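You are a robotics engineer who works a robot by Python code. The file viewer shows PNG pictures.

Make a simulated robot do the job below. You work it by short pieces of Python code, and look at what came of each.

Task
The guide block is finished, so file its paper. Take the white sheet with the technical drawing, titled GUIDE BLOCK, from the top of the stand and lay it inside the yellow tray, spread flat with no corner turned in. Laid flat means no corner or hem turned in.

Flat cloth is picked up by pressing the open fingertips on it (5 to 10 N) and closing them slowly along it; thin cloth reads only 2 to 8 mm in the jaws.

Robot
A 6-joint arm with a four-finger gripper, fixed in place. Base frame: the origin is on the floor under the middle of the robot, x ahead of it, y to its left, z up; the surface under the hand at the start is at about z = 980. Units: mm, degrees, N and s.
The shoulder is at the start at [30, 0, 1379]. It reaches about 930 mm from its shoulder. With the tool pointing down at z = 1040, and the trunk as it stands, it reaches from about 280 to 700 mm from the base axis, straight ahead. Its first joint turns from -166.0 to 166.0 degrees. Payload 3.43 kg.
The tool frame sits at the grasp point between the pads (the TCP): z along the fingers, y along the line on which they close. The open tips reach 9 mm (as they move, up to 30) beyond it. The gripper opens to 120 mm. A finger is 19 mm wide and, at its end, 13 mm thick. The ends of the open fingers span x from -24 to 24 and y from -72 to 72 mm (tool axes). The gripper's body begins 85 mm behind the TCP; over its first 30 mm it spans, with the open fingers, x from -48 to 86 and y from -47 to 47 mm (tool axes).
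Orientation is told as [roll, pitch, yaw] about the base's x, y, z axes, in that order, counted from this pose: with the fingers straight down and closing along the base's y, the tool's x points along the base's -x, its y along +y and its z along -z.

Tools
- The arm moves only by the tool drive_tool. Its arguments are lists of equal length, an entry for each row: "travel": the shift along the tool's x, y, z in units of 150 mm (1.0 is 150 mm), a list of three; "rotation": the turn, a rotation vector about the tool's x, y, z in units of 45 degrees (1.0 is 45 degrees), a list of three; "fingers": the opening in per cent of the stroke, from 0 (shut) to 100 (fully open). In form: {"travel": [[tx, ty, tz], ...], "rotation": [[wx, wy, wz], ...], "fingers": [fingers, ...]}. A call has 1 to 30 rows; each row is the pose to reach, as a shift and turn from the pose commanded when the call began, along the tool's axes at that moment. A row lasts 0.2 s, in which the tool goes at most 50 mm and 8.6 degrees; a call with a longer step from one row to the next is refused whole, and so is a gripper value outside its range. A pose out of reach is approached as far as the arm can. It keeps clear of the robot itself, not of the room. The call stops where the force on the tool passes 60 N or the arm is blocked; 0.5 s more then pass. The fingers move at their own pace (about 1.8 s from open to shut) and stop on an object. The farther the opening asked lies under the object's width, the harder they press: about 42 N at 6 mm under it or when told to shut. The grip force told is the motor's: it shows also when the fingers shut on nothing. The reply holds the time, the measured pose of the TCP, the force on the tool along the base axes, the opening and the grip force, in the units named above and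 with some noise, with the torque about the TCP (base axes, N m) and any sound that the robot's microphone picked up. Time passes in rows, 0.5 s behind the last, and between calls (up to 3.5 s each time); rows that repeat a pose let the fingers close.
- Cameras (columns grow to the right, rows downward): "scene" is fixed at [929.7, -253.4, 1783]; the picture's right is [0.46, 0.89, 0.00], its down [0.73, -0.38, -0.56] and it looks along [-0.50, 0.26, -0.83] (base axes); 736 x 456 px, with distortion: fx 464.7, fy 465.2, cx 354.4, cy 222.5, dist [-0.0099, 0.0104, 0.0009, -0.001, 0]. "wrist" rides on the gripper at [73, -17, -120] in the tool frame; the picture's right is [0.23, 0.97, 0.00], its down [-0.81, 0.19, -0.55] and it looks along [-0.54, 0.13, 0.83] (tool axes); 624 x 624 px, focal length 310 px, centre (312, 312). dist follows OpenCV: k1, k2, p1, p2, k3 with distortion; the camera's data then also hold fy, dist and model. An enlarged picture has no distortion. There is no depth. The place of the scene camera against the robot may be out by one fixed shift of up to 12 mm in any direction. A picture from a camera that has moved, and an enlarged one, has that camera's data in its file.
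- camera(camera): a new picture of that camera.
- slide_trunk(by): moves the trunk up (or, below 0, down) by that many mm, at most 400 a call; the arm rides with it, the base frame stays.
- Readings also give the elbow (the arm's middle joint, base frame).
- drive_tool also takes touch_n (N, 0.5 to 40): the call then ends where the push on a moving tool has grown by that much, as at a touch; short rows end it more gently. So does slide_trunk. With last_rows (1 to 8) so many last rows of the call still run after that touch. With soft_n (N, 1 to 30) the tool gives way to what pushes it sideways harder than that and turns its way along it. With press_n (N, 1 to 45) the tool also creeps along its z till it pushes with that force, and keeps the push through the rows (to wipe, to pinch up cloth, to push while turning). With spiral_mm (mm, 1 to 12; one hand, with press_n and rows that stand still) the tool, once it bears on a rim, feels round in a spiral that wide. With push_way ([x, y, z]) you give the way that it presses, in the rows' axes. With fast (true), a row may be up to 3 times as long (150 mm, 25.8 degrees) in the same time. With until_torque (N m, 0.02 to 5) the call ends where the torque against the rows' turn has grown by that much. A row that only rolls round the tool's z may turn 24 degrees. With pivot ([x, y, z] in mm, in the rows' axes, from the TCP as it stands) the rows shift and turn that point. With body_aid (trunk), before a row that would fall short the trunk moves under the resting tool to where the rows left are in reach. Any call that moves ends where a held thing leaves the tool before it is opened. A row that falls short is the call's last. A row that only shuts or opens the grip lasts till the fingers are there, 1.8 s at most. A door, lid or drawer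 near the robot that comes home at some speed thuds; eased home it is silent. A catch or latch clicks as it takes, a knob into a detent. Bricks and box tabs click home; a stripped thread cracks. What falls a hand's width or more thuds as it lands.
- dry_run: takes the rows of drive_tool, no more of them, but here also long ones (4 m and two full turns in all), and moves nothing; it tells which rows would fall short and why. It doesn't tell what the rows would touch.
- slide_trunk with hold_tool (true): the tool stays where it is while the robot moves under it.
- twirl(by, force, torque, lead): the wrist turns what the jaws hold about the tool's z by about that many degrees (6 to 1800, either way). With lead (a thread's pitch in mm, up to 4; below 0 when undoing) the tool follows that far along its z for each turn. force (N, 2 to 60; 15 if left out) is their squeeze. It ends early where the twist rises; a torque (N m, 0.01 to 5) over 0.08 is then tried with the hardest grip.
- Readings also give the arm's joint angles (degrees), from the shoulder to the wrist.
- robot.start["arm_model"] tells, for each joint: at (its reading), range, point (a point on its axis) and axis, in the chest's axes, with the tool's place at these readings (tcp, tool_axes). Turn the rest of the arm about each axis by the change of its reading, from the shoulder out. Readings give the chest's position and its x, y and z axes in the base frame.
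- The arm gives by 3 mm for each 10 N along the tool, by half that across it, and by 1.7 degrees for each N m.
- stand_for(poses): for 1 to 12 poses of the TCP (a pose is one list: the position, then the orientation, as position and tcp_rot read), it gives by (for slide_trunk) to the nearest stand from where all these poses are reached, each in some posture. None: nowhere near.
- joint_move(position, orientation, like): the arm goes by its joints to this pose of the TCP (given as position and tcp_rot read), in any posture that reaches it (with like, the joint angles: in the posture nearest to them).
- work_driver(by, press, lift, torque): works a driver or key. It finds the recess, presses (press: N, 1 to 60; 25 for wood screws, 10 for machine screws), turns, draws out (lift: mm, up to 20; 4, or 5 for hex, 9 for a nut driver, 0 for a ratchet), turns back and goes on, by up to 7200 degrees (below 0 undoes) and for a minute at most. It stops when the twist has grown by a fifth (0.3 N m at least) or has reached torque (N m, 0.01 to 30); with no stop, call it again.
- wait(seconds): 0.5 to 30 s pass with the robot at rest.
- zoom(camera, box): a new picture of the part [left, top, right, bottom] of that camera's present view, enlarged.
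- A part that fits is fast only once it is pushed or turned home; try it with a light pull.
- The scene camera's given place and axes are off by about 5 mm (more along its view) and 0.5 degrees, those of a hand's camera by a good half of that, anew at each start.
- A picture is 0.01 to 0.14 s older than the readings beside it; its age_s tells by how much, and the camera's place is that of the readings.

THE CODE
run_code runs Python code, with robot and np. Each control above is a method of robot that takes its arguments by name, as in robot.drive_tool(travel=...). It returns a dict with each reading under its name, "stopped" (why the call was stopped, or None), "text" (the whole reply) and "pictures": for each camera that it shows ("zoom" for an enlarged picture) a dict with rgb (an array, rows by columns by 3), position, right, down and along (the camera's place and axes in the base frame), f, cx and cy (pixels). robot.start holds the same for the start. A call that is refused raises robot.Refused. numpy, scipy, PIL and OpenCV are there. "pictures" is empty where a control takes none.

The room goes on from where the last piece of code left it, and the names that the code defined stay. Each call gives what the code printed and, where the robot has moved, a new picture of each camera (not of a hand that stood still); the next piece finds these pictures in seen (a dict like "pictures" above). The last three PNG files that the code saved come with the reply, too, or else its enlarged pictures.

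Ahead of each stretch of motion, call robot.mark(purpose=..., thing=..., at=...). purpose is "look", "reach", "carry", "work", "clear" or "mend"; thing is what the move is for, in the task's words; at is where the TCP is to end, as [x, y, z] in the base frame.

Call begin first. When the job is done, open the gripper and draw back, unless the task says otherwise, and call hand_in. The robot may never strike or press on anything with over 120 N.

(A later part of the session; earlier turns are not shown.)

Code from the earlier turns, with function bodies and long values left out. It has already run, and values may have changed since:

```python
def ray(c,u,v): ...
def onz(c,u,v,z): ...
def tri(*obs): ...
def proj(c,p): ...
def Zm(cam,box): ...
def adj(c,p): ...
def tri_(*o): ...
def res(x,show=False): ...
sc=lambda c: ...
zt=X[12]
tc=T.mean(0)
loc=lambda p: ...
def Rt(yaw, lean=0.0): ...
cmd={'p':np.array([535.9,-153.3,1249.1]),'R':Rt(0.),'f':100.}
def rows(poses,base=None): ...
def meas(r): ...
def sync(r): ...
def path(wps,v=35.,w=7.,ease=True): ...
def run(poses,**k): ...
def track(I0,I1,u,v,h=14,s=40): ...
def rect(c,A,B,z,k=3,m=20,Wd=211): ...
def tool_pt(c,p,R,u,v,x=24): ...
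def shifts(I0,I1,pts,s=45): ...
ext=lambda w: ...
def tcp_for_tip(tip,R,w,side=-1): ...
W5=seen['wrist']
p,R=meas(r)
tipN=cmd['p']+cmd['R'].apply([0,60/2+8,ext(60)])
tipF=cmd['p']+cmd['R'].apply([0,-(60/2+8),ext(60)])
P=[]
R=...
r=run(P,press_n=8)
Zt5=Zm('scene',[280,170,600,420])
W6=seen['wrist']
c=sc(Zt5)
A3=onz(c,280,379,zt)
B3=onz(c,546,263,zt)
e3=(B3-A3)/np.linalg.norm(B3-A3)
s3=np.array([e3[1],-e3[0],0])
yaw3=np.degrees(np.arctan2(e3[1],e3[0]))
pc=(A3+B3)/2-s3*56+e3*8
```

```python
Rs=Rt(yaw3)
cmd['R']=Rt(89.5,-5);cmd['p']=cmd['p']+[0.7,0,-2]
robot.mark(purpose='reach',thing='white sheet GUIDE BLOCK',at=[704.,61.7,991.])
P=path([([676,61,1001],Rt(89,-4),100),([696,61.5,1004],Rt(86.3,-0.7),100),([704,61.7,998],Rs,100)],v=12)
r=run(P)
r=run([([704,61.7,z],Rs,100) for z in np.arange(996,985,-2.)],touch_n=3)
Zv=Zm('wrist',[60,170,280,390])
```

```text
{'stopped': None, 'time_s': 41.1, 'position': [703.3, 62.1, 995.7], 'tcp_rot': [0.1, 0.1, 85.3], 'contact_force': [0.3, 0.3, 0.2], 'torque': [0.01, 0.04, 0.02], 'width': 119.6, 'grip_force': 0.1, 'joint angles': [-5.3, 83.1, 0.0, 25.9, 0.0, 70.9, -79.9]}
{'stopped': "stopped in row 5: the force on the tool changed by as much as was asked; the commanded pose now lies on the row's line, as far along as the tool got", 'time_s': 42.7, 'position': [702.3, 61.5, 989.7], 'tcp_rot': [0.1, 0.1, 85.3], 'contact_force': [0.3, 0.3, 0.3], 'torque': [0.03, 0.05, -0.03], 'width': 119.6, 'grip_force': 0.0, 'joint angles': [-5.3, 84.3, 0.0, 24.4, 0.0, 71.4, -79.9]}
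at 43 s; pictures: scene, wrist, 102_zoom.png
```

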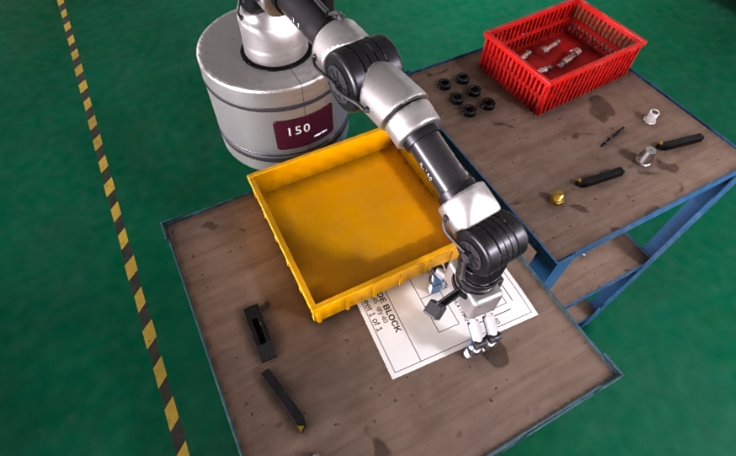

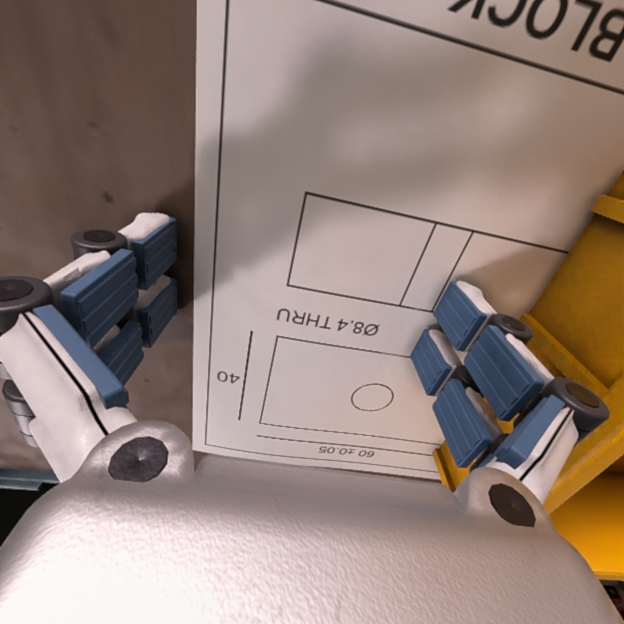

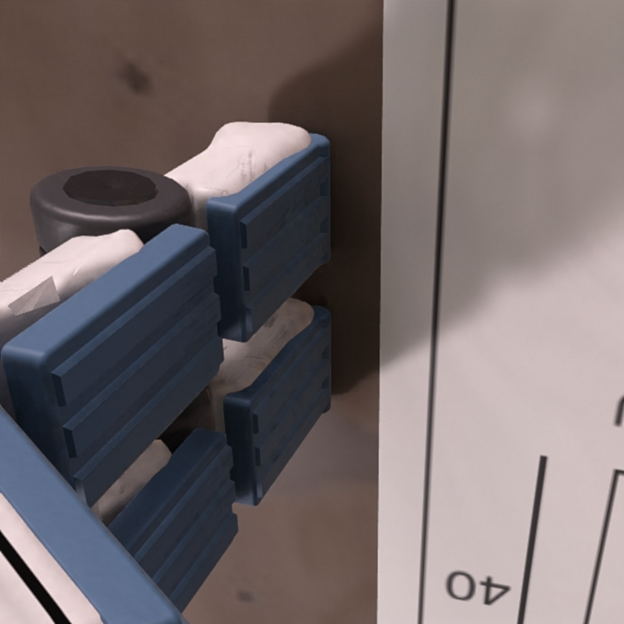

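```python
p0=cmd['p'].copy();cmd['R']=Rs
P=[(p0,Rs,100)]*4
ws=[116,112,108,104,100,95,90,85,80];wp=120
for w in ws:
    P.append((p0+[0,0,0.5*(ext(wp)-ext(120))],Rs,w/1.2));wp=w
r=run(P,press_n=10)
Zt6=Zm('scene',[330,215,570,390])
```

```text
{'stopped': None, 'time_s': 47.0, 'position': [701.0, 62.2, 1005.4], 'tcp_rot': [0.7, 0.0, 85.2], 'contact_force': [-4.3, -0.9, 11.1], 'torque': [-0.05, 0.45, -0.05], 'width': 78.4, 'grip_force': 3.3, 'joint angles': [-5.2, 82.7, 0.0, 25.2, 0.1, 72.8, -80.0]}
at 47 s; pictures: scene, wrist, 105_zoom.png
```

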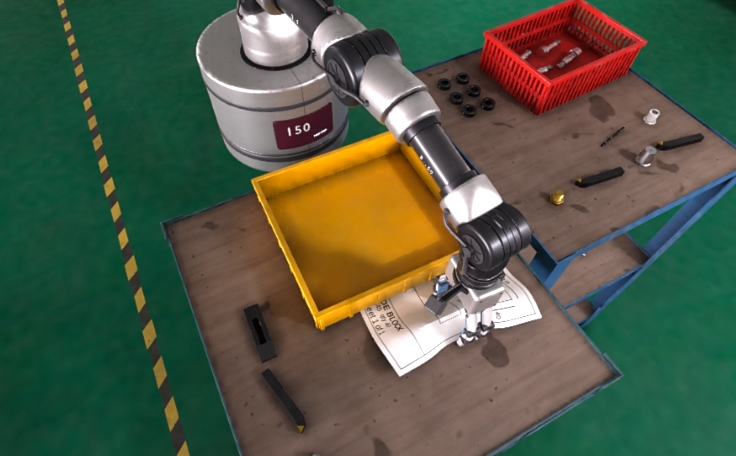

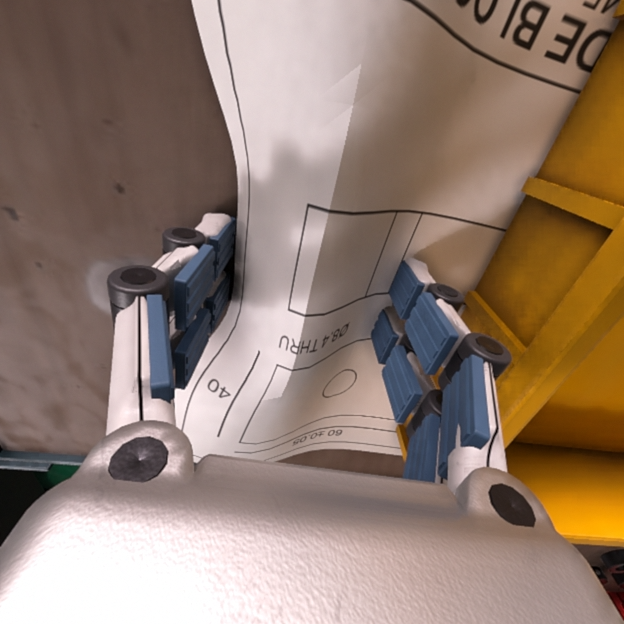

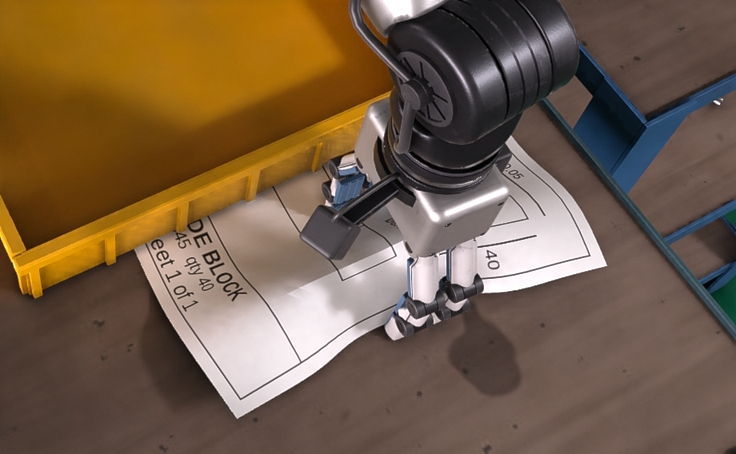

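```python
p0=cmd['p'].copy();cmd['R']=Rs
P=[];wp=80
for w in [74,68,62,56,50,44,38,32,26,20,14,0]:
    P.append((p0-s3*0.7*(80-max(w,6))/2+[0,0,0.5*(ext(wp)-ext(80))-(1.0 if w==0 else 0)],Rs,w/1.2));wp=w
P+=[P[-1]]*2
r=run(P,press_n=10)
Zt7=Zm('scene',[330,215,570,390])
```

```text
{'stopped': None, 'time_s': 51.0, 'position': [679.8, 64.9, 1007.9], 'tcp_rot': [-0.2, 0.0, 85.3], 'contact_force': [1.8, 0.4, 8.1], 'torque': [-0.12, 0.03, -0.14], 'width': 1.6, 'grip_force': 42.1, 'joint angles': [-5.6, 72.6, 0.0, 45.9, 0.0, 61.3, -79.7]}
at 51 s; pictures: scene, wrist, 108_zoom.png
```

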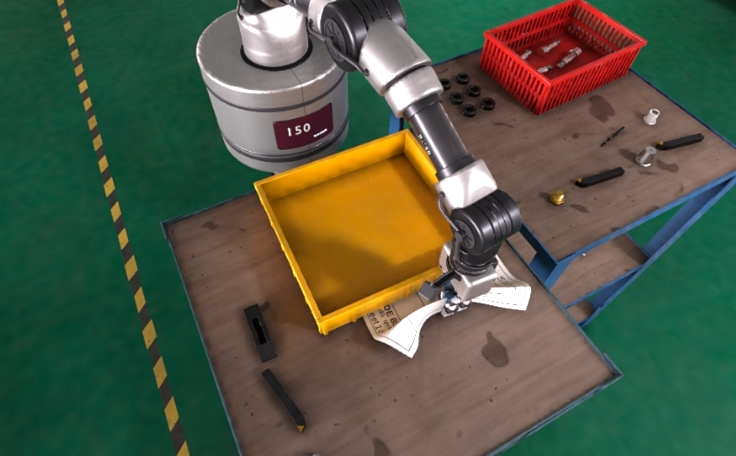

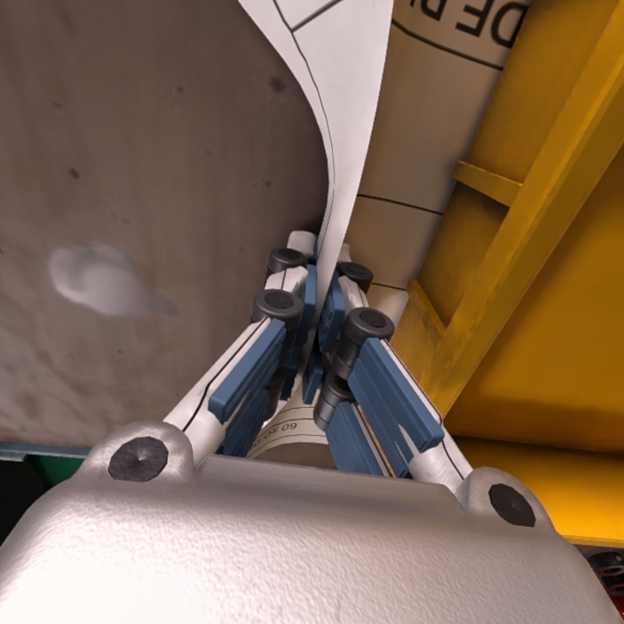

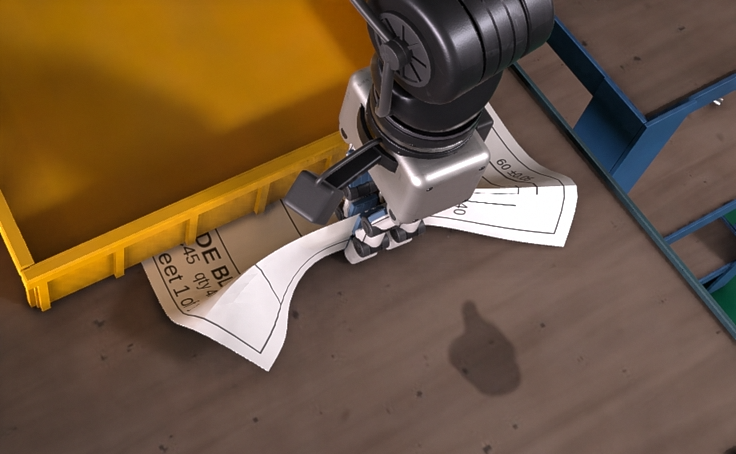

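```python
W7=seen['wrist'];wl=[onz(W7,*uv,982) for uv in[(443,214),(503,68)]];print(wl)
xw=wl[0][0]+(65-wl[0][1])*(wl[0][0]-wl[1][0])/(wl[0][1]-wl[1][1]);print(xw)
Zref=Zm('scene',[230,110,560,390])
cmd['R']=Rs;cmd['p']=cmd['p']+[0,0,-2.4]
robot.mark(purpose='carry',thing='white sheet GUIDE BLOCK',at=[455.,12.,1015.])
P=path([([xw+47,65,1035],Rs,0),([xw+30,65,1058],Rt(86),0),([xw+22,65,1084],Rt(86.5),0)],v=10)
r=run(P)
Zt8=Zm('scene',[230,110,560,390])
```

```text
[array([625.67,  21.97, 982.  ]), array([624.18, -32.42, 982.  ])]
626.8539762263574
{'stopped': None, 'time_s': 57.9, 'position': [647.8, 64.5, 1080.5], 'tcp_rot': [0.2, 0.1, 86.1], 'contact_force': [-0.6, -0.6, -3.7], 'torque': [0.13, 0.02, 0.01], 'width': 1.6, 'grip_force': 42.8, 'joint angles': [-5.9, 58.5, 0.0, 62.0, 0.1, 59.7, -80.3]}
at 58 s; pictures: scene, wrist, 110_zoom.png, 112_zoom.png
```

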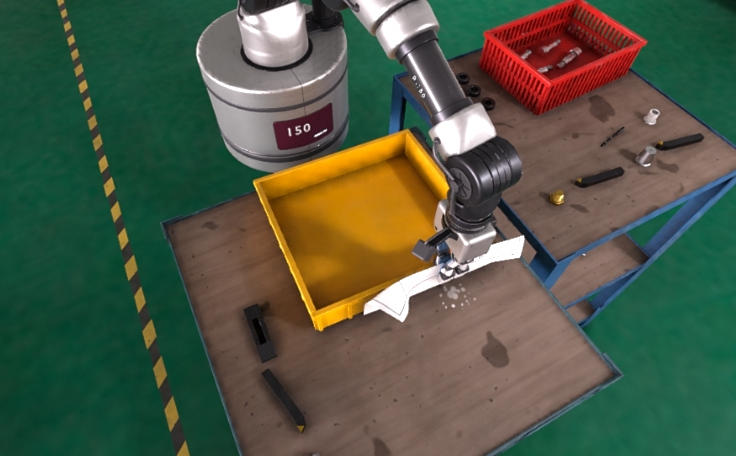

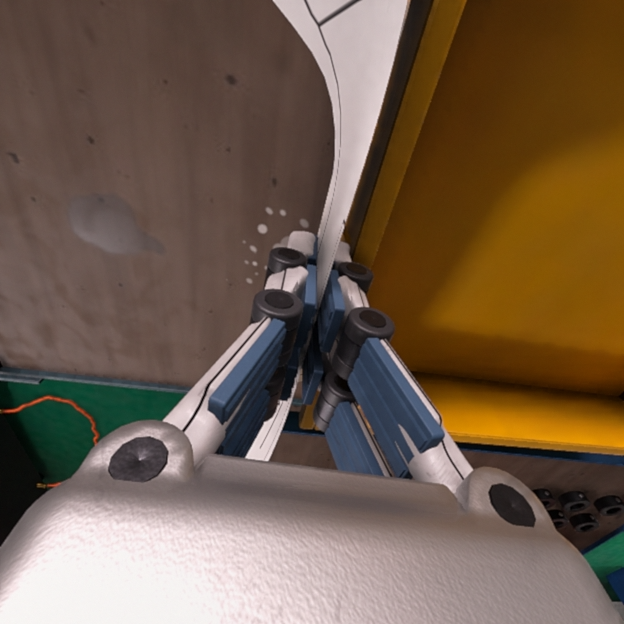

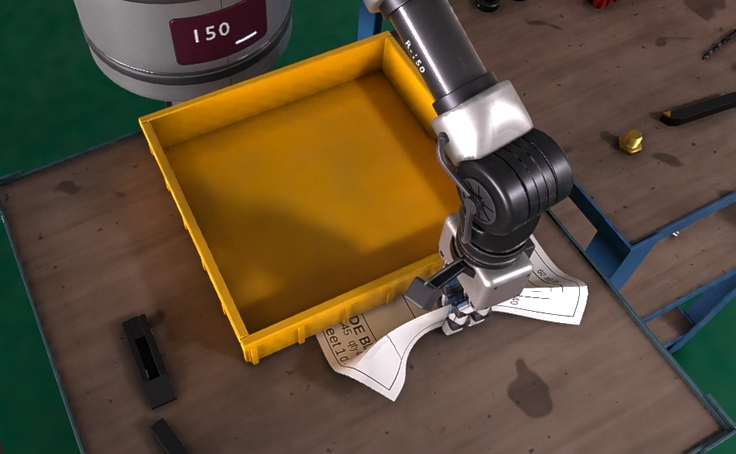

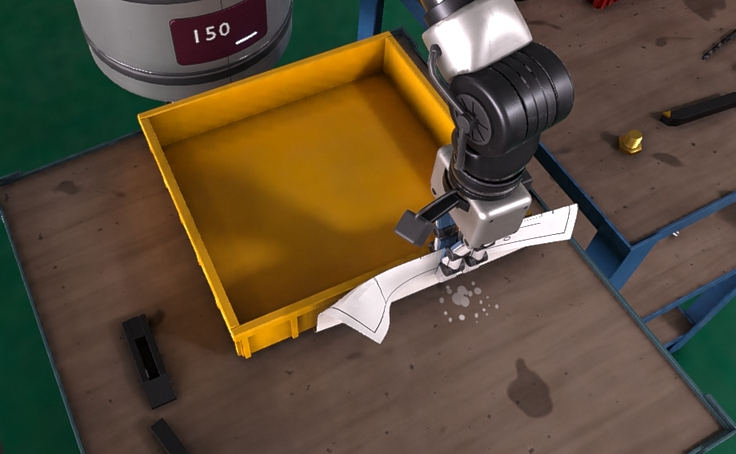

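```python
T4r=onz(sc(Zref),241,345,1047);print(T4r)
for z in (1047,1057,1067,1077): print(z,onz(sc(Zt8),232,335,z))
Za3=Zm('scene',[300,260,440,350]);Zb3=Zm('scene',[410,220,540,310]);Zc3=Zm('wrist',[220,340,360,480])
```

```text
[ 622.77 -178.13 1047.  ]
1047 [ 608.35 -181.86 1047.  ]
1057 [ 612.64 -182.88 1057.  ]
1067 [ 616.93 -183.9  1067.  ]
1077 [ 621.22 -184.92 1077.  ]
at 58 s; pictures: 114_zoom.png, 115_zoom.png, 116_zoom.png
```

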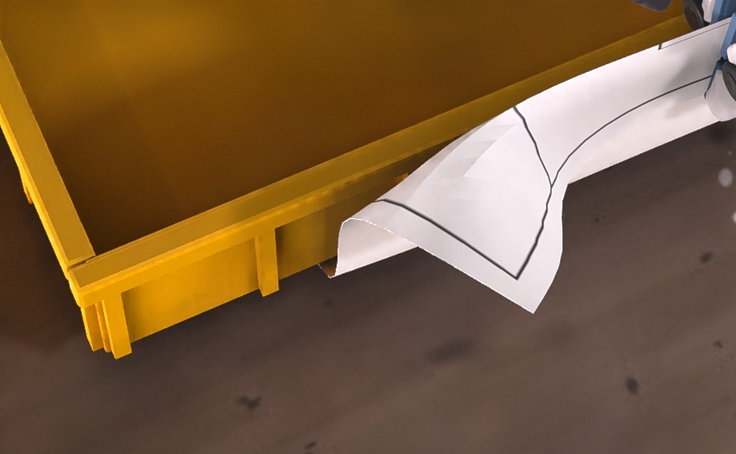

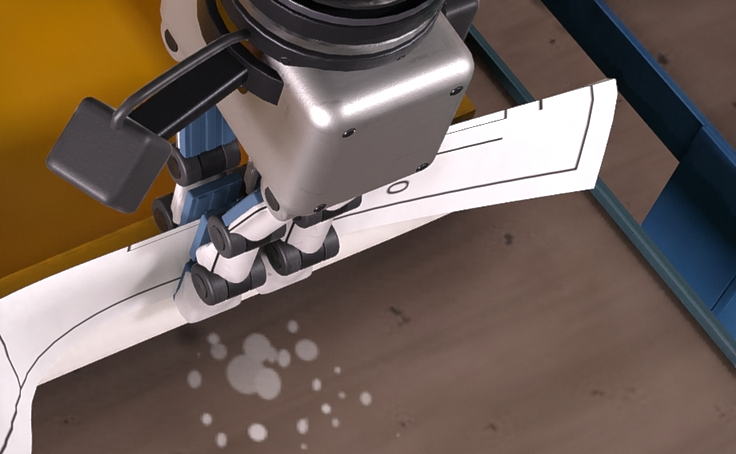

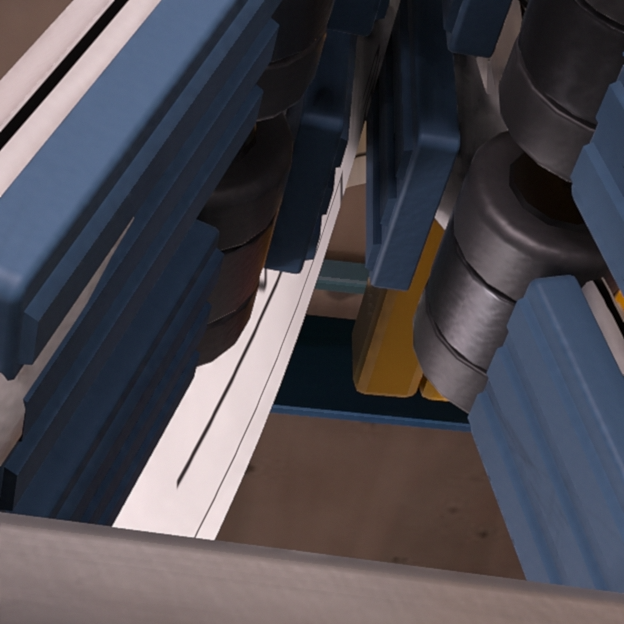

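```python
def ony(c,u,v,y):
    o,d=ray(c,u,v);return o+d*(y-o[1])/d[1]
c=sc(Za3)
for uv in[(332,277),(319,264),(341,222),(533,313)]:
    print(uv,[onz(c,*uv,z) for z in(990,1003,1020,1050,1080)])
print('rib bottom',[onz(c,122,357,z) for z in (981,993,1003)],[onz(c,270,294,z) for z in (981,993,1003)])
W8=seen['wrist']
print('T3',tri((Zc3,357,393),(sc(Zb3),473,110)))
print('rim',[onz(W8,*uv,1069) for uv in[(466,0),(433,0),(380,240)]])
Zd=Zm('scene',[345,288,405,330]);Zd2=Zm('wrist',[290,150,420,280]);Zd3=Zm('scene',[470,222,540,272])
```

```text
(332, 277) [array([624.55, -91.25, 990.  ]), array([ 629.46,  -93.96, 1003.  ]), array([ 635.89,  -97.51, 1020.  ]), array([ 647.22, -103.77, 1050.  ]), array([ 658.56, -110.03, 1080.  ])]
(319, 264) [array([617.91, -93.08, 990.  ]), array([ 622.93,  -95.76, 1003.  ]), array([ 629.5 ,  -99.27, 1020.  ]), array([ 641.09, -105.46, 1050.  ]), array([ 652.67, -111.64, 1080.  ])]
(341, 222) [array([607.01, -78.22, 990.  ]), array([ 612.21,  -81.14, 1003.  ]), array([ 619.01,  -84.97, 1020.  ]), array([ 631.01,  -91.72, 1050.  ]), array([ 643.01,  -98.47, 1080.  ])]
(533, 313) [array([670.  , -33.81, 990.  ]), array([ 674.17,  -37.46, 1003.  ]), array([ 679.62,  -42.24, 1020.  ]), array([ 689.24,  -50.66, 1050.  ]), array([ 698.87,  -59.08, 1080.  ])]
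rib bottom [array([ 613.45, -170.58,  981.  ]), array([ 618.1 , -171.87,  993.  ]), array([ 621.97, -172.95, 1003.  ])] [array([ 616.56, -112.52,  981.  ]), array([ 621.16, -114.67,  993.  ]), array([ 625.  , -116.47, 1003.  ])]
T3 (array([ 637.6,  176.9, 1063.6]), [1.0, 1.0])
rim [array([ 617.77,  -43.64, 1069.  ]), array([ 627.65,  -41.99, 1069.  ]), array([ 621.98,   33.88, 1069.  ])]
at 58 s; pictures: 117_zoom.png, 118_zoom.png, 119_zoom.png
```

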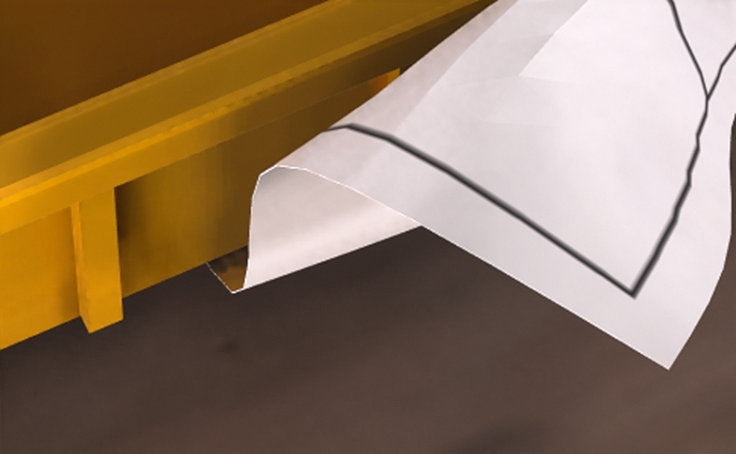

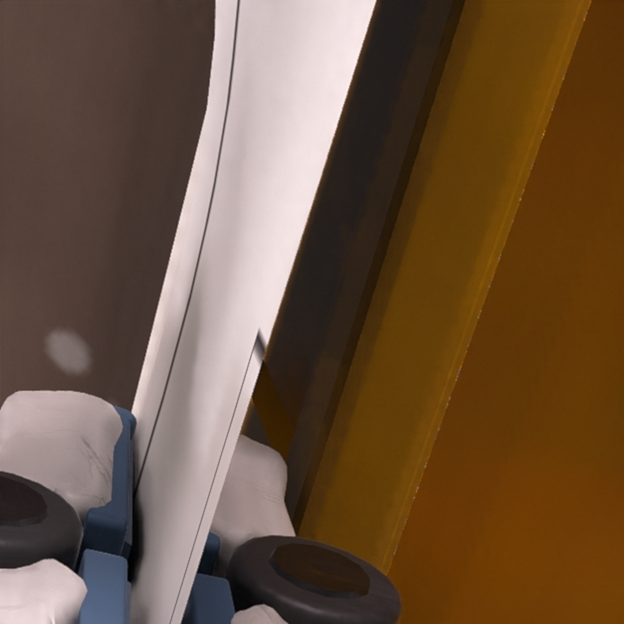

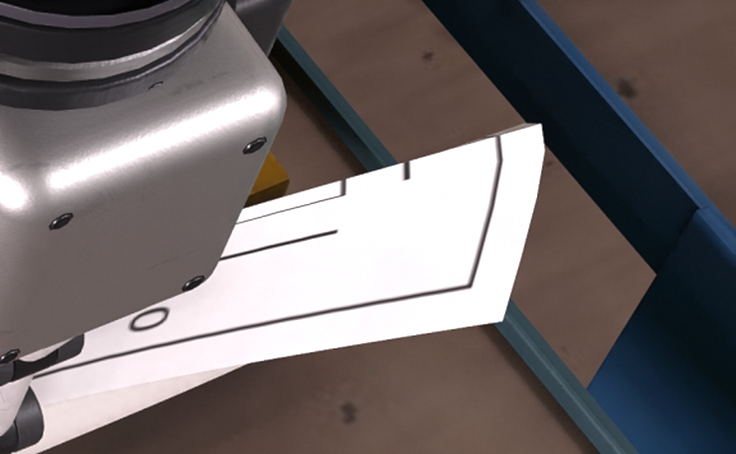

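```python
p,R=meas(r)
for x in (24,26,28,30,32,34):
    print(x,'base',tool_pt(W8,p,R,513,505,x),tool_pt(W8,p,R,138,458,x),'knuckle',tool_pt(W8,p,R,373,320,x),tool_pt(W8,p,R,276,297,x),'distal',tool_pt(W8,p,R,355,268,x),tool_pt(W8,p,R,287,253,x))
for uv in[(555,510),(505,469),(400,466),(600,580),(624,620)]: print(uv,tool_pt(W8,p,R,*uv,30))
for uv in[(392,335),(440,400),(490,470)]: print(uv,tool_pt(W8,p,R,*uv,24))
```

```text
24 base [ 24.    32.07 -92.21] [ 24.   -31.85 -92.45] knuckle [ 24.    14.46 -40.84] [ 24.   -16.05 -38.9 ] distal [24.   12.88 -4.88] [ 24.   -15.09  -4.95]
26 base [ 26.    30.11 -93.3 ] [ 26.   -31.22 -93.53] knuckle [ 26.    13.21 -44.01] [ 26.   -16.07 -42.15] distal [26.   11.69 -9.51] [ 26.   -15.15  -9.57]
28 base [ 28.    28.15 -94.4 ] [ 28.   -30.6  -94.61] knuckle [ 28.    11.97 -47.19] [ 28.   -16.08 -45.4 ] distal [ 28.    10.51 -14.13] [ 28.   -15.2  -14.19]
30 base [ 30.    26.19 -95.49] [ 30.   -29.97 -95.7 ] knuckle [ 30.    10.72 -50.36] [ 30.   -16.09 -48.65] distal [ 30.     9.32 -18.76] [ 30.   -15.25 -18.82]
32 base [ 32.    24.23 -96.58] [ 32.   -29.35 -96.78] knuckle [ 32.     9.47 -53.53] [ 32.   -16.11 -51.9 ] distal [ 32.     8.14 -23.39] [ 32.   -15.3  -23.44]
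34 base [ 34.    22.27 -97.67] [ 34.   -28.72 -97.86] knuckle [ 34.     8.22 -56.7 ] [ 34.   -16.12 -55.15] distal [ 34.     6.95 -28.01] [ 34.   -15.36 -28.06]
(555, 510) [ 30.    33.76 -95.42]
(505, 469) [ 30.    28.27 -89.43]
(400, 466) [ 30.     8.28 -91.61]
(600, 580) [  30.     34.3  -104.17]
(624, 620) [  30.     34.28 -108.13]
(392, 335) [ 24.    19.34 -46.89]
(440, 400) [ 24.    26.26 -69.71]
(490, 470) [ 24.    30.79 -86.  ]
at 58 s; pictures: none, as the robot has not moved
```

```python
def tipp(x,y,z,yaw,ln,f=0):
    R=Rt(yaw,ln);return (np.array([x,y,z],float)-R.apply([0,0,27.5]),R,f)
robot.mark(purpose='mend',thing='white sheet GUIDE BLOCK',at=[725.,62.,1020.])
P=path([tipp(650,65,1032,86.5,0),tipp(660,65,1005,87,5),tipp(668,64.5,993,88,8)],v=11)
P+=[tipp(715,63,993,89,10),tipp(730,62,993,89,10)]
d=robot.dry_run(**rows(P));print(len(P),d['text'])
if 'every row' in d['text']: r=run(P)
print(r['text'])
Zt9=Zm('scene',[250,130,600,420])
```

```text
11 every row is in reach
{'stopped': None, 'time_s': 60.7, 'position': [723.0, 63.2, 1018.2], 'tcp_rot': [-10.1, 0.0, 88.7], 'contact_force': [-1.9, -0.2, -0.9], 'torque': [0.0, 0.09, -0.08], 'width': 1.6, 'grip_force': 42.1, 'joint angles': [-5.5, 71.7, 0.0, 46.5, -1.4, 51.8, -82.4]}
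time_s: 60.7
position: [723.0, 63.2, 1018.2]
tcp_rot: [-10.1, 0.0, 88.7]
contact_force: [-1.9, -0.2, -0.9]
torque: [0.0, 0.09, -0.08]
width: 1.6
grip_force: 42.1
joint angles: [-5.5, 71.7, 0.0, 46.5, -1.4, 51.8, -82.4]
elbow: [379.1, 34.3, 1387.5]
joints allow a turn about the tool's z of: [250.0, -90.0]
trunk travel left (down, up): [-220.0, 220.0]
chest position: [-0.7, 0.4, 1310.0]
chest axes: [[1.0, 0.0, 0.0003], [0.0, 1.0, 0.0], [-0.0003, 0.0, 1.0]]
at 61 s; pictures: scene, wrist, 122_zoom.png
```

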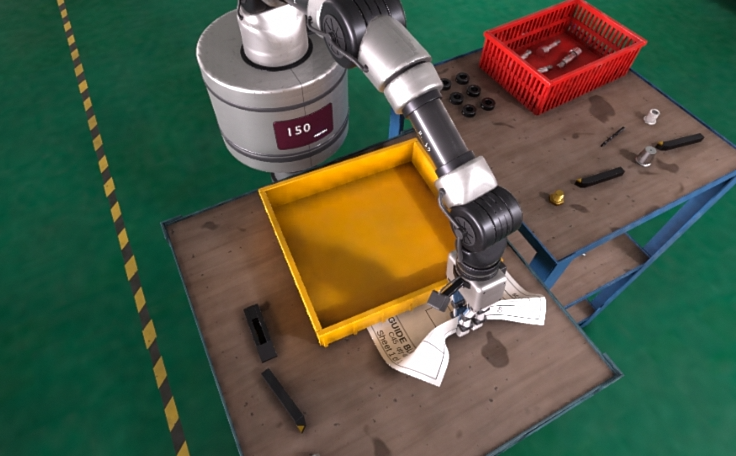

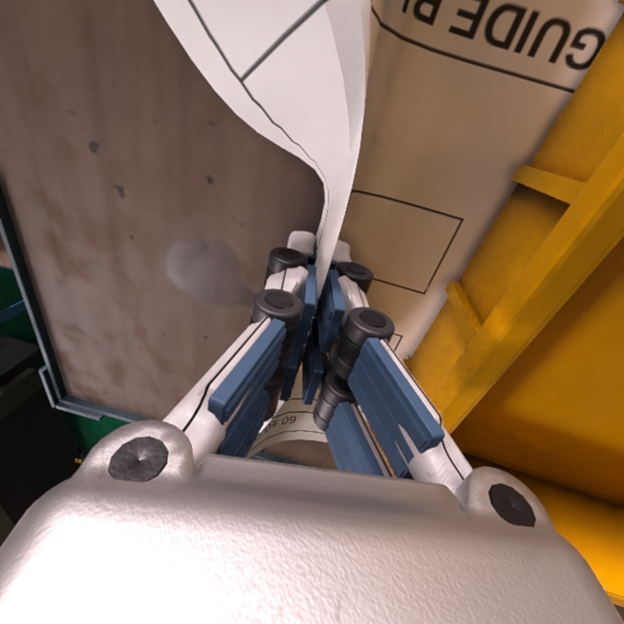

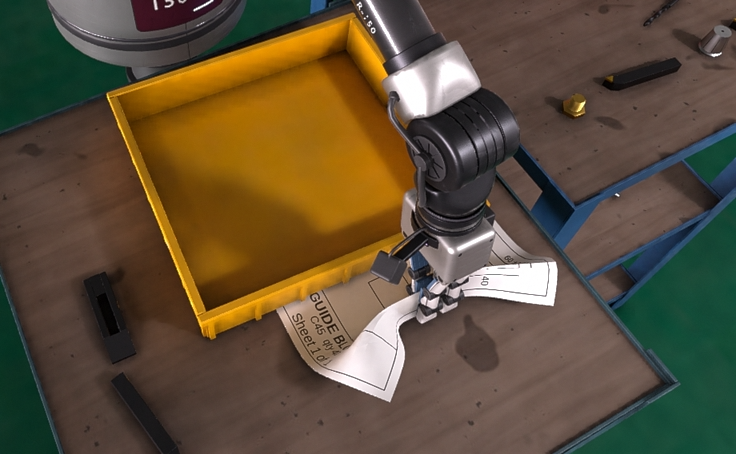

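```python
W9=seen['wrist'];wl=[onz(W9,*uv,982) for uv in[(574,92),(490,225),(440,316)]];print(wl)
c=sc(Zt9);print(onz(c,108,95,1047),onz(c,199,319,1047),onz(c,276,309,982))
print('rect corner',onz(W9,463,219,984),onz(W9,425,292,984))
for x,ln in((790,22),(800,25),(810,27)):
    print(robot.dry_run(**rows([tipp(x,60,993,90,ln)]))['text'])
Zd=Zm('scene',[340,290,440,360]);Zd3=Zm('scene',[470,250,560,330])
```

```text
[array([648.47, -35.13, 982.  ]), array([652.84,  17.66, 982.  ]), array([653.56,  70.47, 982.  ])]
[ 310.28 -163.43 1047.  ] [ 640.7  -185.57 1047.  ] [645.98 -94.74 982.  ]
rect corner [666.17  17.76 984.  ] [667.6   57.99 984.  ]
every row is in reach
every row is in reach
every row is in reach
at 61 s; pictures: scene, wrist, 127_zoom.png, 128_zoom.png
```

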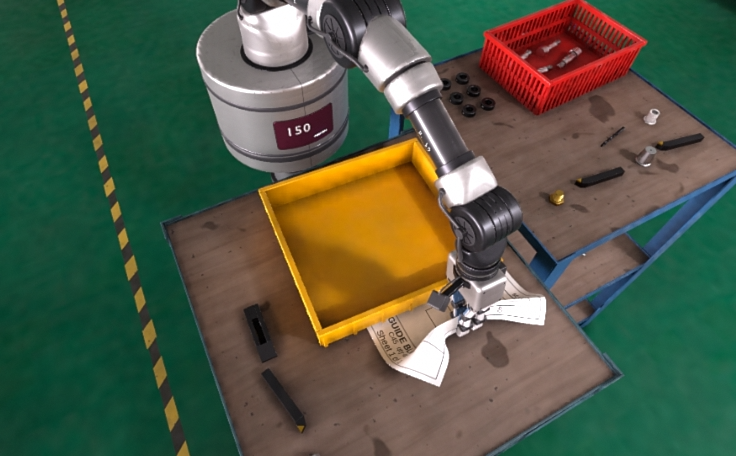

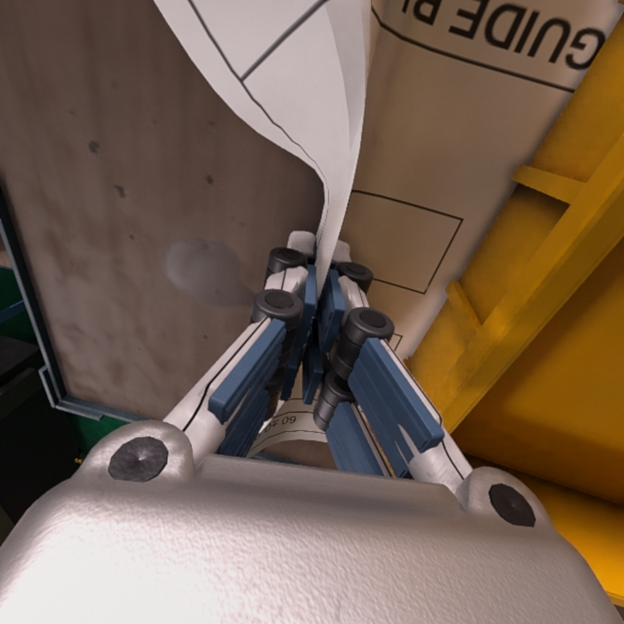

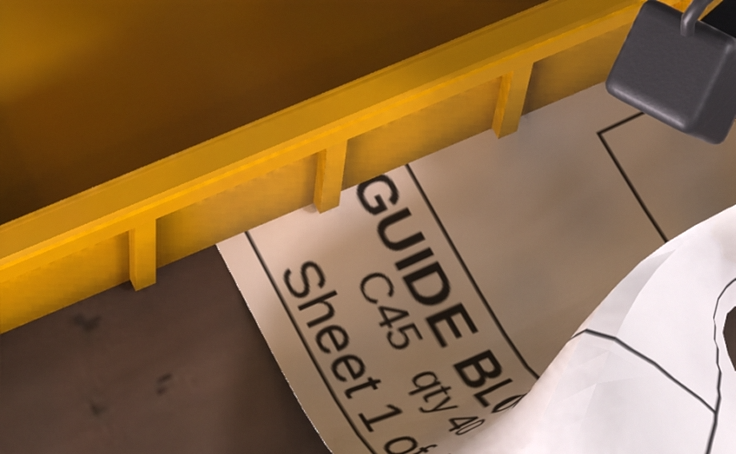

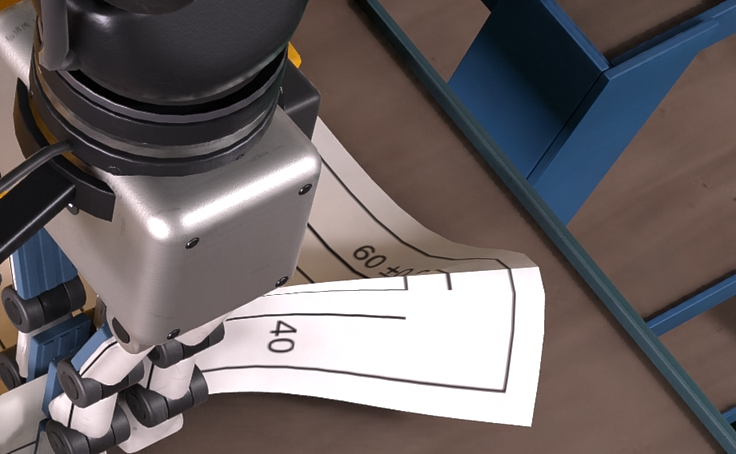

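```python
robot.mark(purpose='work',thing='white sheet GUIDE BLOCK',at=[796.,59.,1021.])
P=[tipp(808,58,997,88,27)]*2
d=robot.dry_run(**rows(P));print(len(P),d['text'])
if 'every row' in d['text']: r=run(P,fast=True)
print(r['text'])
Zt10=Zm('scene',[250,130,620,440])
```

```text
2 every row is in reach
{'stopped': None, 'time_s': 61.9, 'position': [791.0, 56.8, 1025.7], 'tcp_rot': [-27.0, 0.3, 87.7], 'contact_force': [-1.4, -1.2, 8.1], 'torque': [-0.18, 0.34, -0.02], 'width': 1.6, 'grip_force': 41.5, 'joint angles': [-5.6, 73.5, 0.0, 45.8, -6.7, 34.2, -77.7]}
time_s: 61.9
position: [791.0, 56.8, 1025.7]
tcp_rot: [-27.0, 0.3, 87.7]
contact_force: [-1.4, -1.2, 8.1]
torque: [-0.18, 0.34, -0.02]
width: 1.6
grip_force: 41.5
joint angles: [-5.6, 73.5, 0.0, 45.8, -6.7, 34.2, -77.7]
elbow: [376.6, 34.9, 1375.3]
joints allow a turn about the tool's z of: [250.0, -90.0]
trunk travel left (down, up): [-220.0, 220.0]
chest position: [-2.2, -0.7, 1309.4]
chest axes: [[1.0, 0.0, 0.0007], [0.0, 1.0, 0.0002], [-0.0007, -0.0002, 1.0]]
at 62 s; pictures: scene, wrist, 132_zoom.png
```

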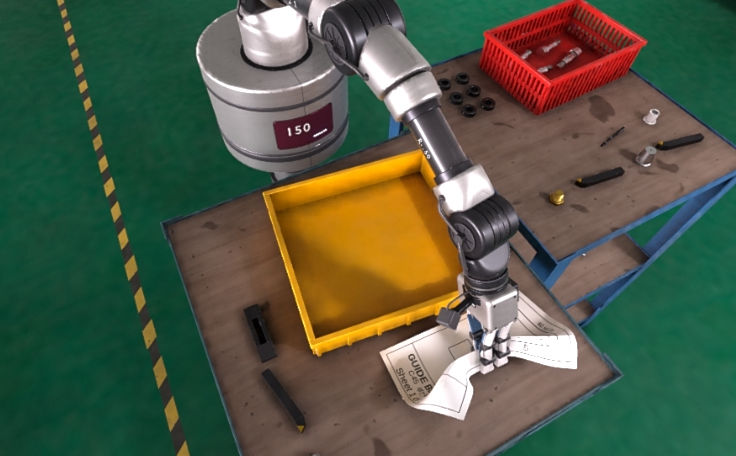

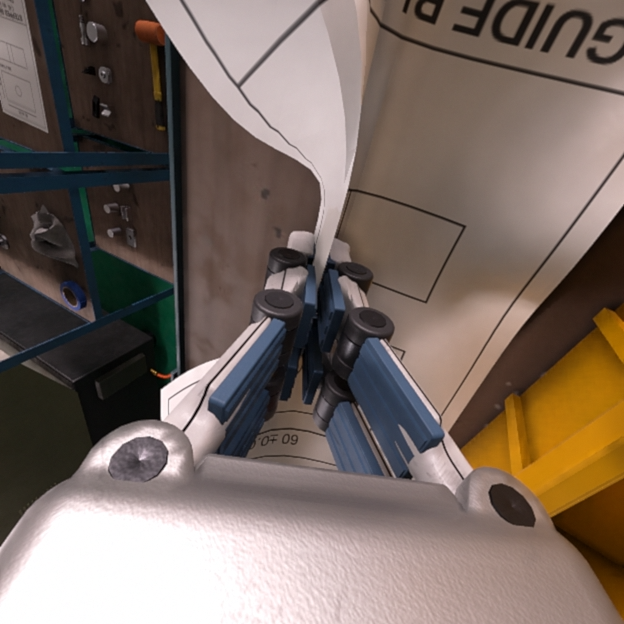

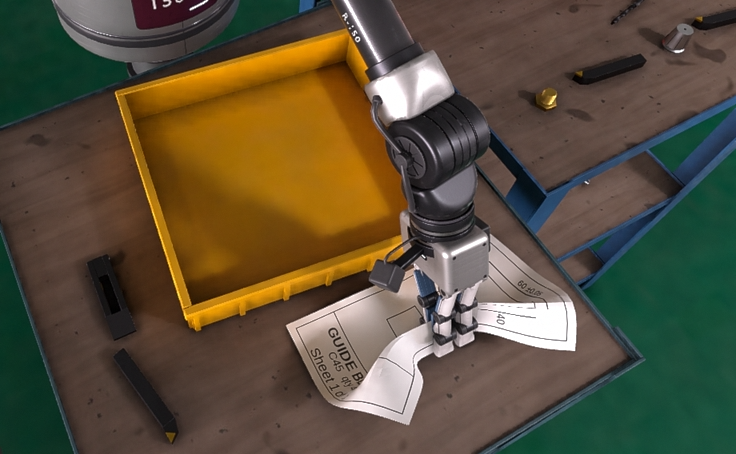

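```python
r=robot.wait(seconds=0.5);print(r['text'])
Zd=Zm('scene',[470,255,590,375]);Zd2=Zm('wrist',[380,330,560,510]);Zt11=Zm('scene',[250,135,500,365])
```

```text
time_s: 63.5
position: [791.2, 56.7, 1025.7]
tcp_rot: [-27.0, 0.3, 87.7]
contact_force: [-0.8, -0.3, 6.8]
mean force: [-1.0, -0.61, 7.48]
torque: [-0.21, 0.36, -0.05]
width: 1.6
grip_force: 42.4
joint angles: [-5.5, 73.6, 0.0, 45.6, -6.6, 34.3, -77.8]
elbow: [378.1, 33.0, 1373.1]
trunk travel left (down, up): [-220.0, 220.0]
chest position: [-2.1, -0.6, 1309.3]
chest axes: [[1.0, 0.0, 0.0007], [0.0, 1.0, 0.0001], [-0.0007, -0.0001, 1.0]]
at 64 s; pictures: scene, wrist, 135_zoom.png, 136_zoom.png, 137_zoom.png
```

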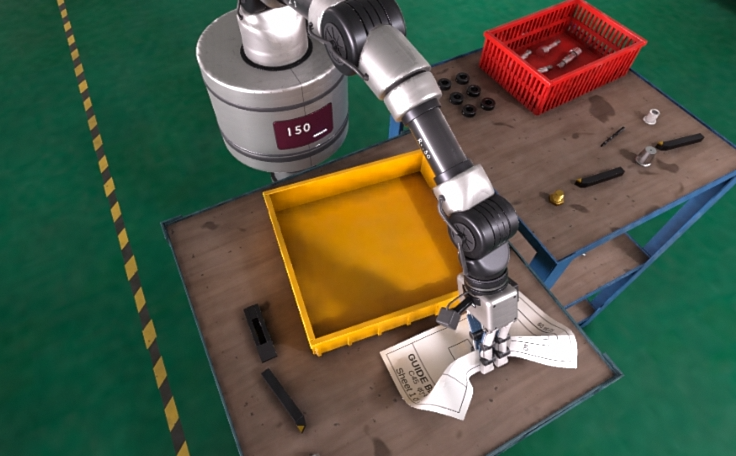

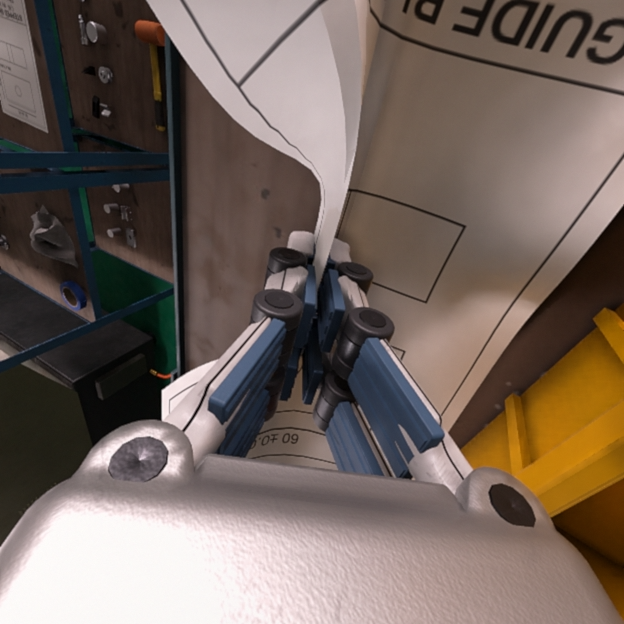

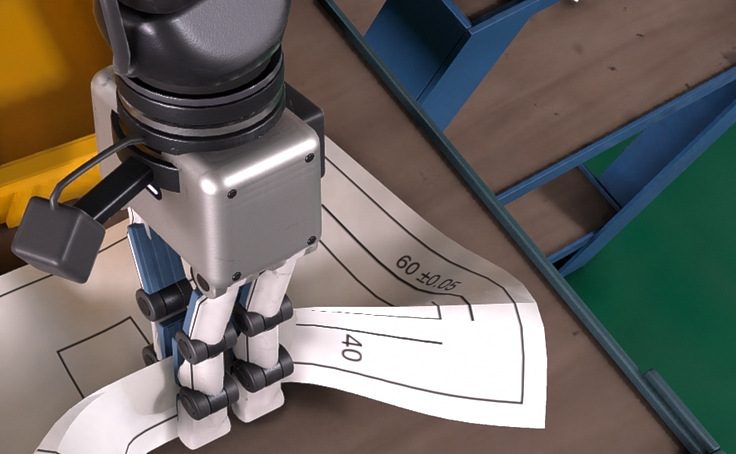

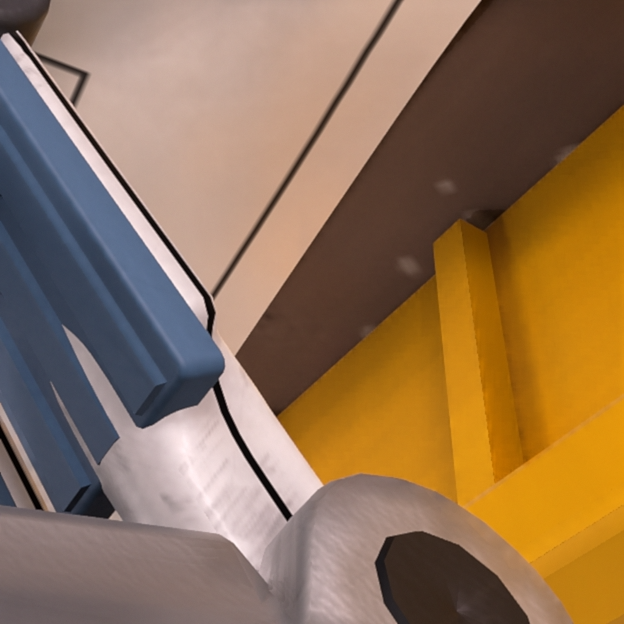

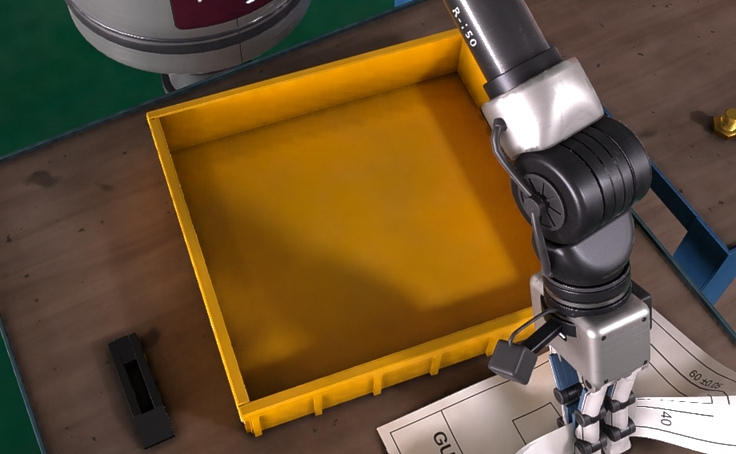

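```python
def traypose(T1,T4):
    nn=(T4-T1)/np.linalg.norm(T4-T1);ll=np.array([-nn[1],nn[0],0]);return T1+nn*169.5+ll*180.5,nn,ll,np.degrees(np.arctan2(ll[1],ll[0]))
c=sc(Zt11);tcN,nN,lN,yawN=traypose(onz(c,147,113,1047),onz(c,238.5,416,1047));print(tcN,yawN,tcN-tc,np.linalg.norm(tcN-tc))
locN=lambda p:np.array([(p-tcN)@nN,(p-tcN)@lN])
print(locN(onz(c,458,71,985)),[locN(onz(Zd2,*uv,982)) for uv in[(623,106),(280,412)]])
print('D',onz(c,377,428,982),'edge',[onz(Zd2,*uv,984) for uv in[(480,0),(236,357)]],[locN(onz(Zd2,*uv,984)) for uv in[(480,0),(236,357)]])
c=sc(Zd)
print('+y edge',onz(c,326,137,982),locN(onz(c,326,137,982)),[onz(c,546,428,z) for z in(1000,1020,1040)])
c=sc(Zt10)
print('A',[onz(c,409,424,z) for z in(1000,1020,1040)],'wing',[onz(c,337,406,z) for z in(1000,1020,1040)])
```

```text
[ 511.37   -3.05 1047.  ] 81.90837522034879 [-51.98   5.37   0.  ] 52.25296734576325
[-161.56  170.91] [array([160.06,  84.84]), array([159.85, 163.78])]
D [696.49 -95.74 982.  ] edge [array([703.95,  50.72, 984.  ]), array([703.93, 127.89, 984.  ])] [array([183.09,  80.34]), array([172.22, 156.75])]
+y edge [716.39 196.58 982.  ] [174.88 226.5 ] [array([ 879.74,  182.05, 1000.  ]), array([ 880.9 ,  170.86, 1020.  ]), array([ 882.06,  159.68, 1040.  ])]
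A [array([ 858.76,  -34.61, 1000.  ]), array([ 860.45,  -40.28, 1020.  ]), array([ 862.15,  -45.95, 1040.  ])] wing [array([ 806.95,  -94.09, 1000.  ]), array([ 809.96,  -98.24, 1020.  ]), array([ 812.97, -102.39, 1040.  ])]
at 64 s; pictures: none, as the robot has not moved
```

```python
tgt=tcN+nN*17+lN*8
robot.mark(purpose='carry',thing='white sheet GUIDE BLOCK',at=[float(tgt[0]),float(tgt[1]),1018.])
P=path([tipp(803,57,1075,87.5,27),tipp(745,48,1160,86,20),tipp(620,20,1175,83,9),tipp(tgt[0],tgt[1],1145,yawN,3)],v=32)
d=robot.dry_run(**rows(P));print(len(P),d['text'])
if 'every row' in d['text']: r=run(P)
Zt12=Zm('scene',[240,110,520,365])
```

```text
15 every row is in reach
{'stopped': None, 'time_s': 67.0, 'position': [526.0, 2.4, 1168.6], 'tcp_rot': [-3.2, 0.0, 81.6], 'contact_force': [-0.9, -0.4, -0.2], 'torque': [-0.02, -0.04, 0.02], 'width': 1.6, 'grip_force': 42.4, 'joint angles': [-0.4, 29.9, 0.0, 99.9, -0.5, 47.1, -81.0]}
at 67 s; pictures: scene, wrist, 141_zoom.png
```

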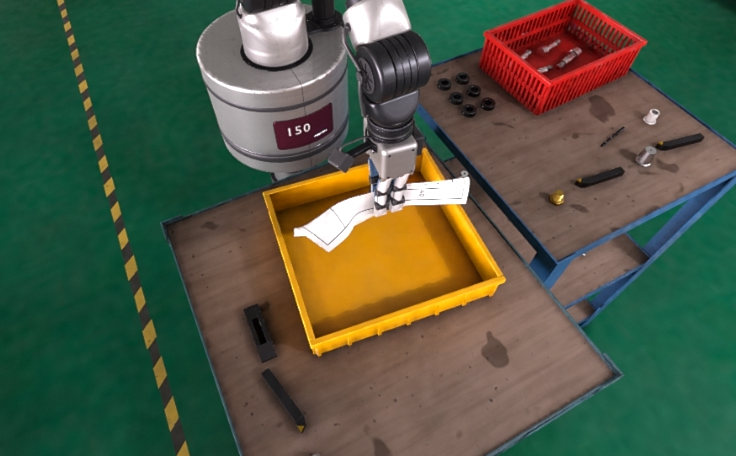

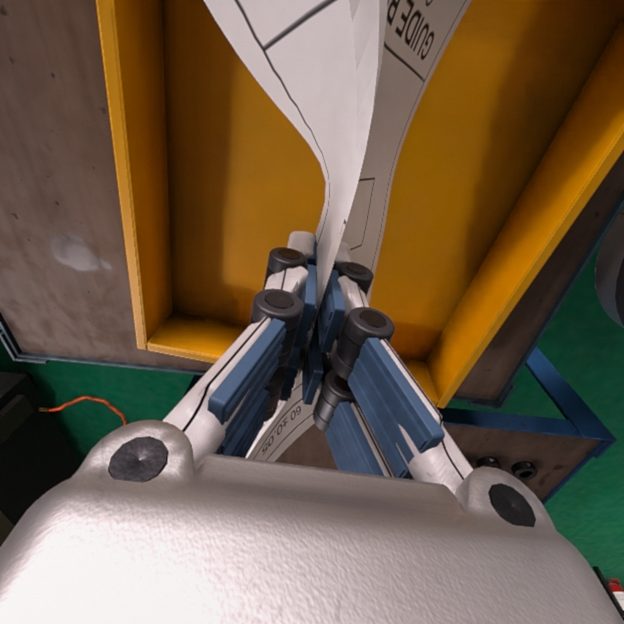

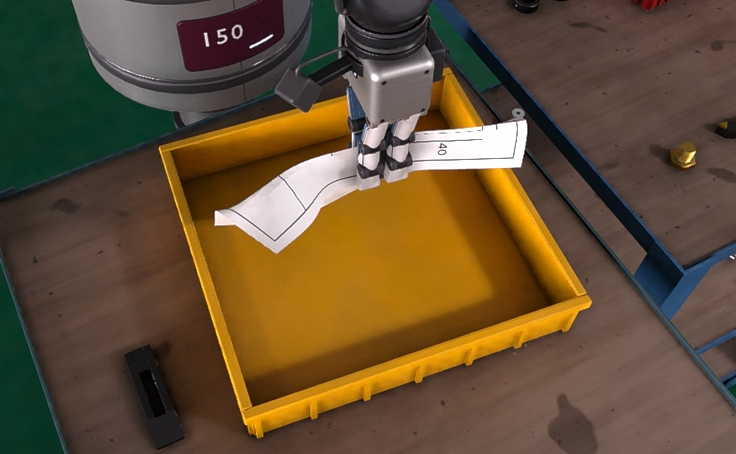

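```python
W10=seen['wrist'];p,R=meas(r);tip=p+R.apply([0,0,27.5]);c=sc(Zt12)
TT=np.array([onz(c,159,147,1047),onz(c,449,69,1047),onz(c,590,298,1047),onz(c,243,415,1047)]);print(TT,TT.mean(0))
print('wrist rim inner',onz(W10,148,343,1047),onz(W10,437,398,1047),onz(W10,108,0,1047),onz(W10,624,108,1047))
tcN=TT.mean(0);lN=TT[1]-TT[0]+TT[2]-TT[3];lN/=np.linalg.norm(lN);nN=np.array([lN[1],-lN[0],0]);yawN=np.degrees(np.arctan2(lN[1],lN[0]));print(tcN,yawN,locN(tip),tip)
for uv in[(371,290),(385,215),(420,90),(468,0)]:
    print(uv,[(z,locN(onz(W10,*uv,z)).round(0).tolist()) for z in(1040,1050,1060,1080)])
for uv in[(214,225),(215,211),(276,253),(521,167),(526,121)]:
    print(uv,[(z,locN(onz(c,*uv,z)).round(0).tolist()) for z in(1050,1070,1130,1150,1180)])
```

```text
[[ 318.49 -158.83 1047.  ]
 [ 369.13  197.52 1047.  ]
 [ 699.65  154.7  1047.  ]
 [ 649.55 -203.04 1047.  ]] [ 509.2    -2.41 1047.  ]
wrist rim inner [ 690.55  143.61 1047.  ] [ 379.18  180.63 1047.  ] [ 661.62 -114.68 1047.  ] [ 344.79  -89.71 1047.  ]
[ 509.2    -2.41 1047.  ] 81.96908737599665 [17.49  7.1 ] [ 527.52    2.18 1141.14]
(371, 290) [(1040, [-43.0, 57.0]), (1050, [-40.0, 52.0]), (1060, [-37.0, 47.0]), (1080, [-32.0, 37.0])]
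(385, 215) [(1040, [-32.0, -10.0]), (1050, [-29.0, -12.0]), (1060, [-27.0, -14.0]), (1080, [-22.0, -19.0])]
(420, 90) [(1040, [-26.0, -91.0]), (1050, [-24.0, -90.0]), (1060, [-22.0, -89.0]), (1080, [-17.0, -87.0])]
(468, 0) [(1040, [-35.0, -136.0]), (1050, [-33.0, -133.0]), (1060, [-30.0, -130.0]), (1080, [-25.0, -124.0])]
(214, 225) [(1050, [-42.0, -150.0]), (1070, [-28.0, -151.0]), (1130, [11.0, -155.0]), (1150, [25.0, -156.0]), (1180, [45.0, -158.0])]
(215, 211) [(1050, [-59.0, -145.0]), (1070, [-45.0, -146.0]), (1130, [-4.0, -150.0]), (1150, [10.0, -151.0]), (1180, [31.0, -153.0])]
(276, 253) [(1050, [13.0, -99.0]), (1070, [25.0, -101.0]), (1130, [60.0, -109.0]), (1150, [72.0, -112.0]), (1180, [90.0, -116.0])]
(521, 167) [(1050, [-2.0, 191.0]), (1070, [10.0, 180.0]), (1130, [47.0, 149.0]), (1150, [59.0, 138.0]), (1180, [78.0, 123.0])]
(526, 121) [(1050, [-59.0, 227.0]), (1070, [-46.0, 215.0]), (1130, [-4.0, 181.0]), (1150, [10.0, 169.0]), (1180, [30.0, 152.0])]
at 67 s; pictures: none, as the robot has not moved
```

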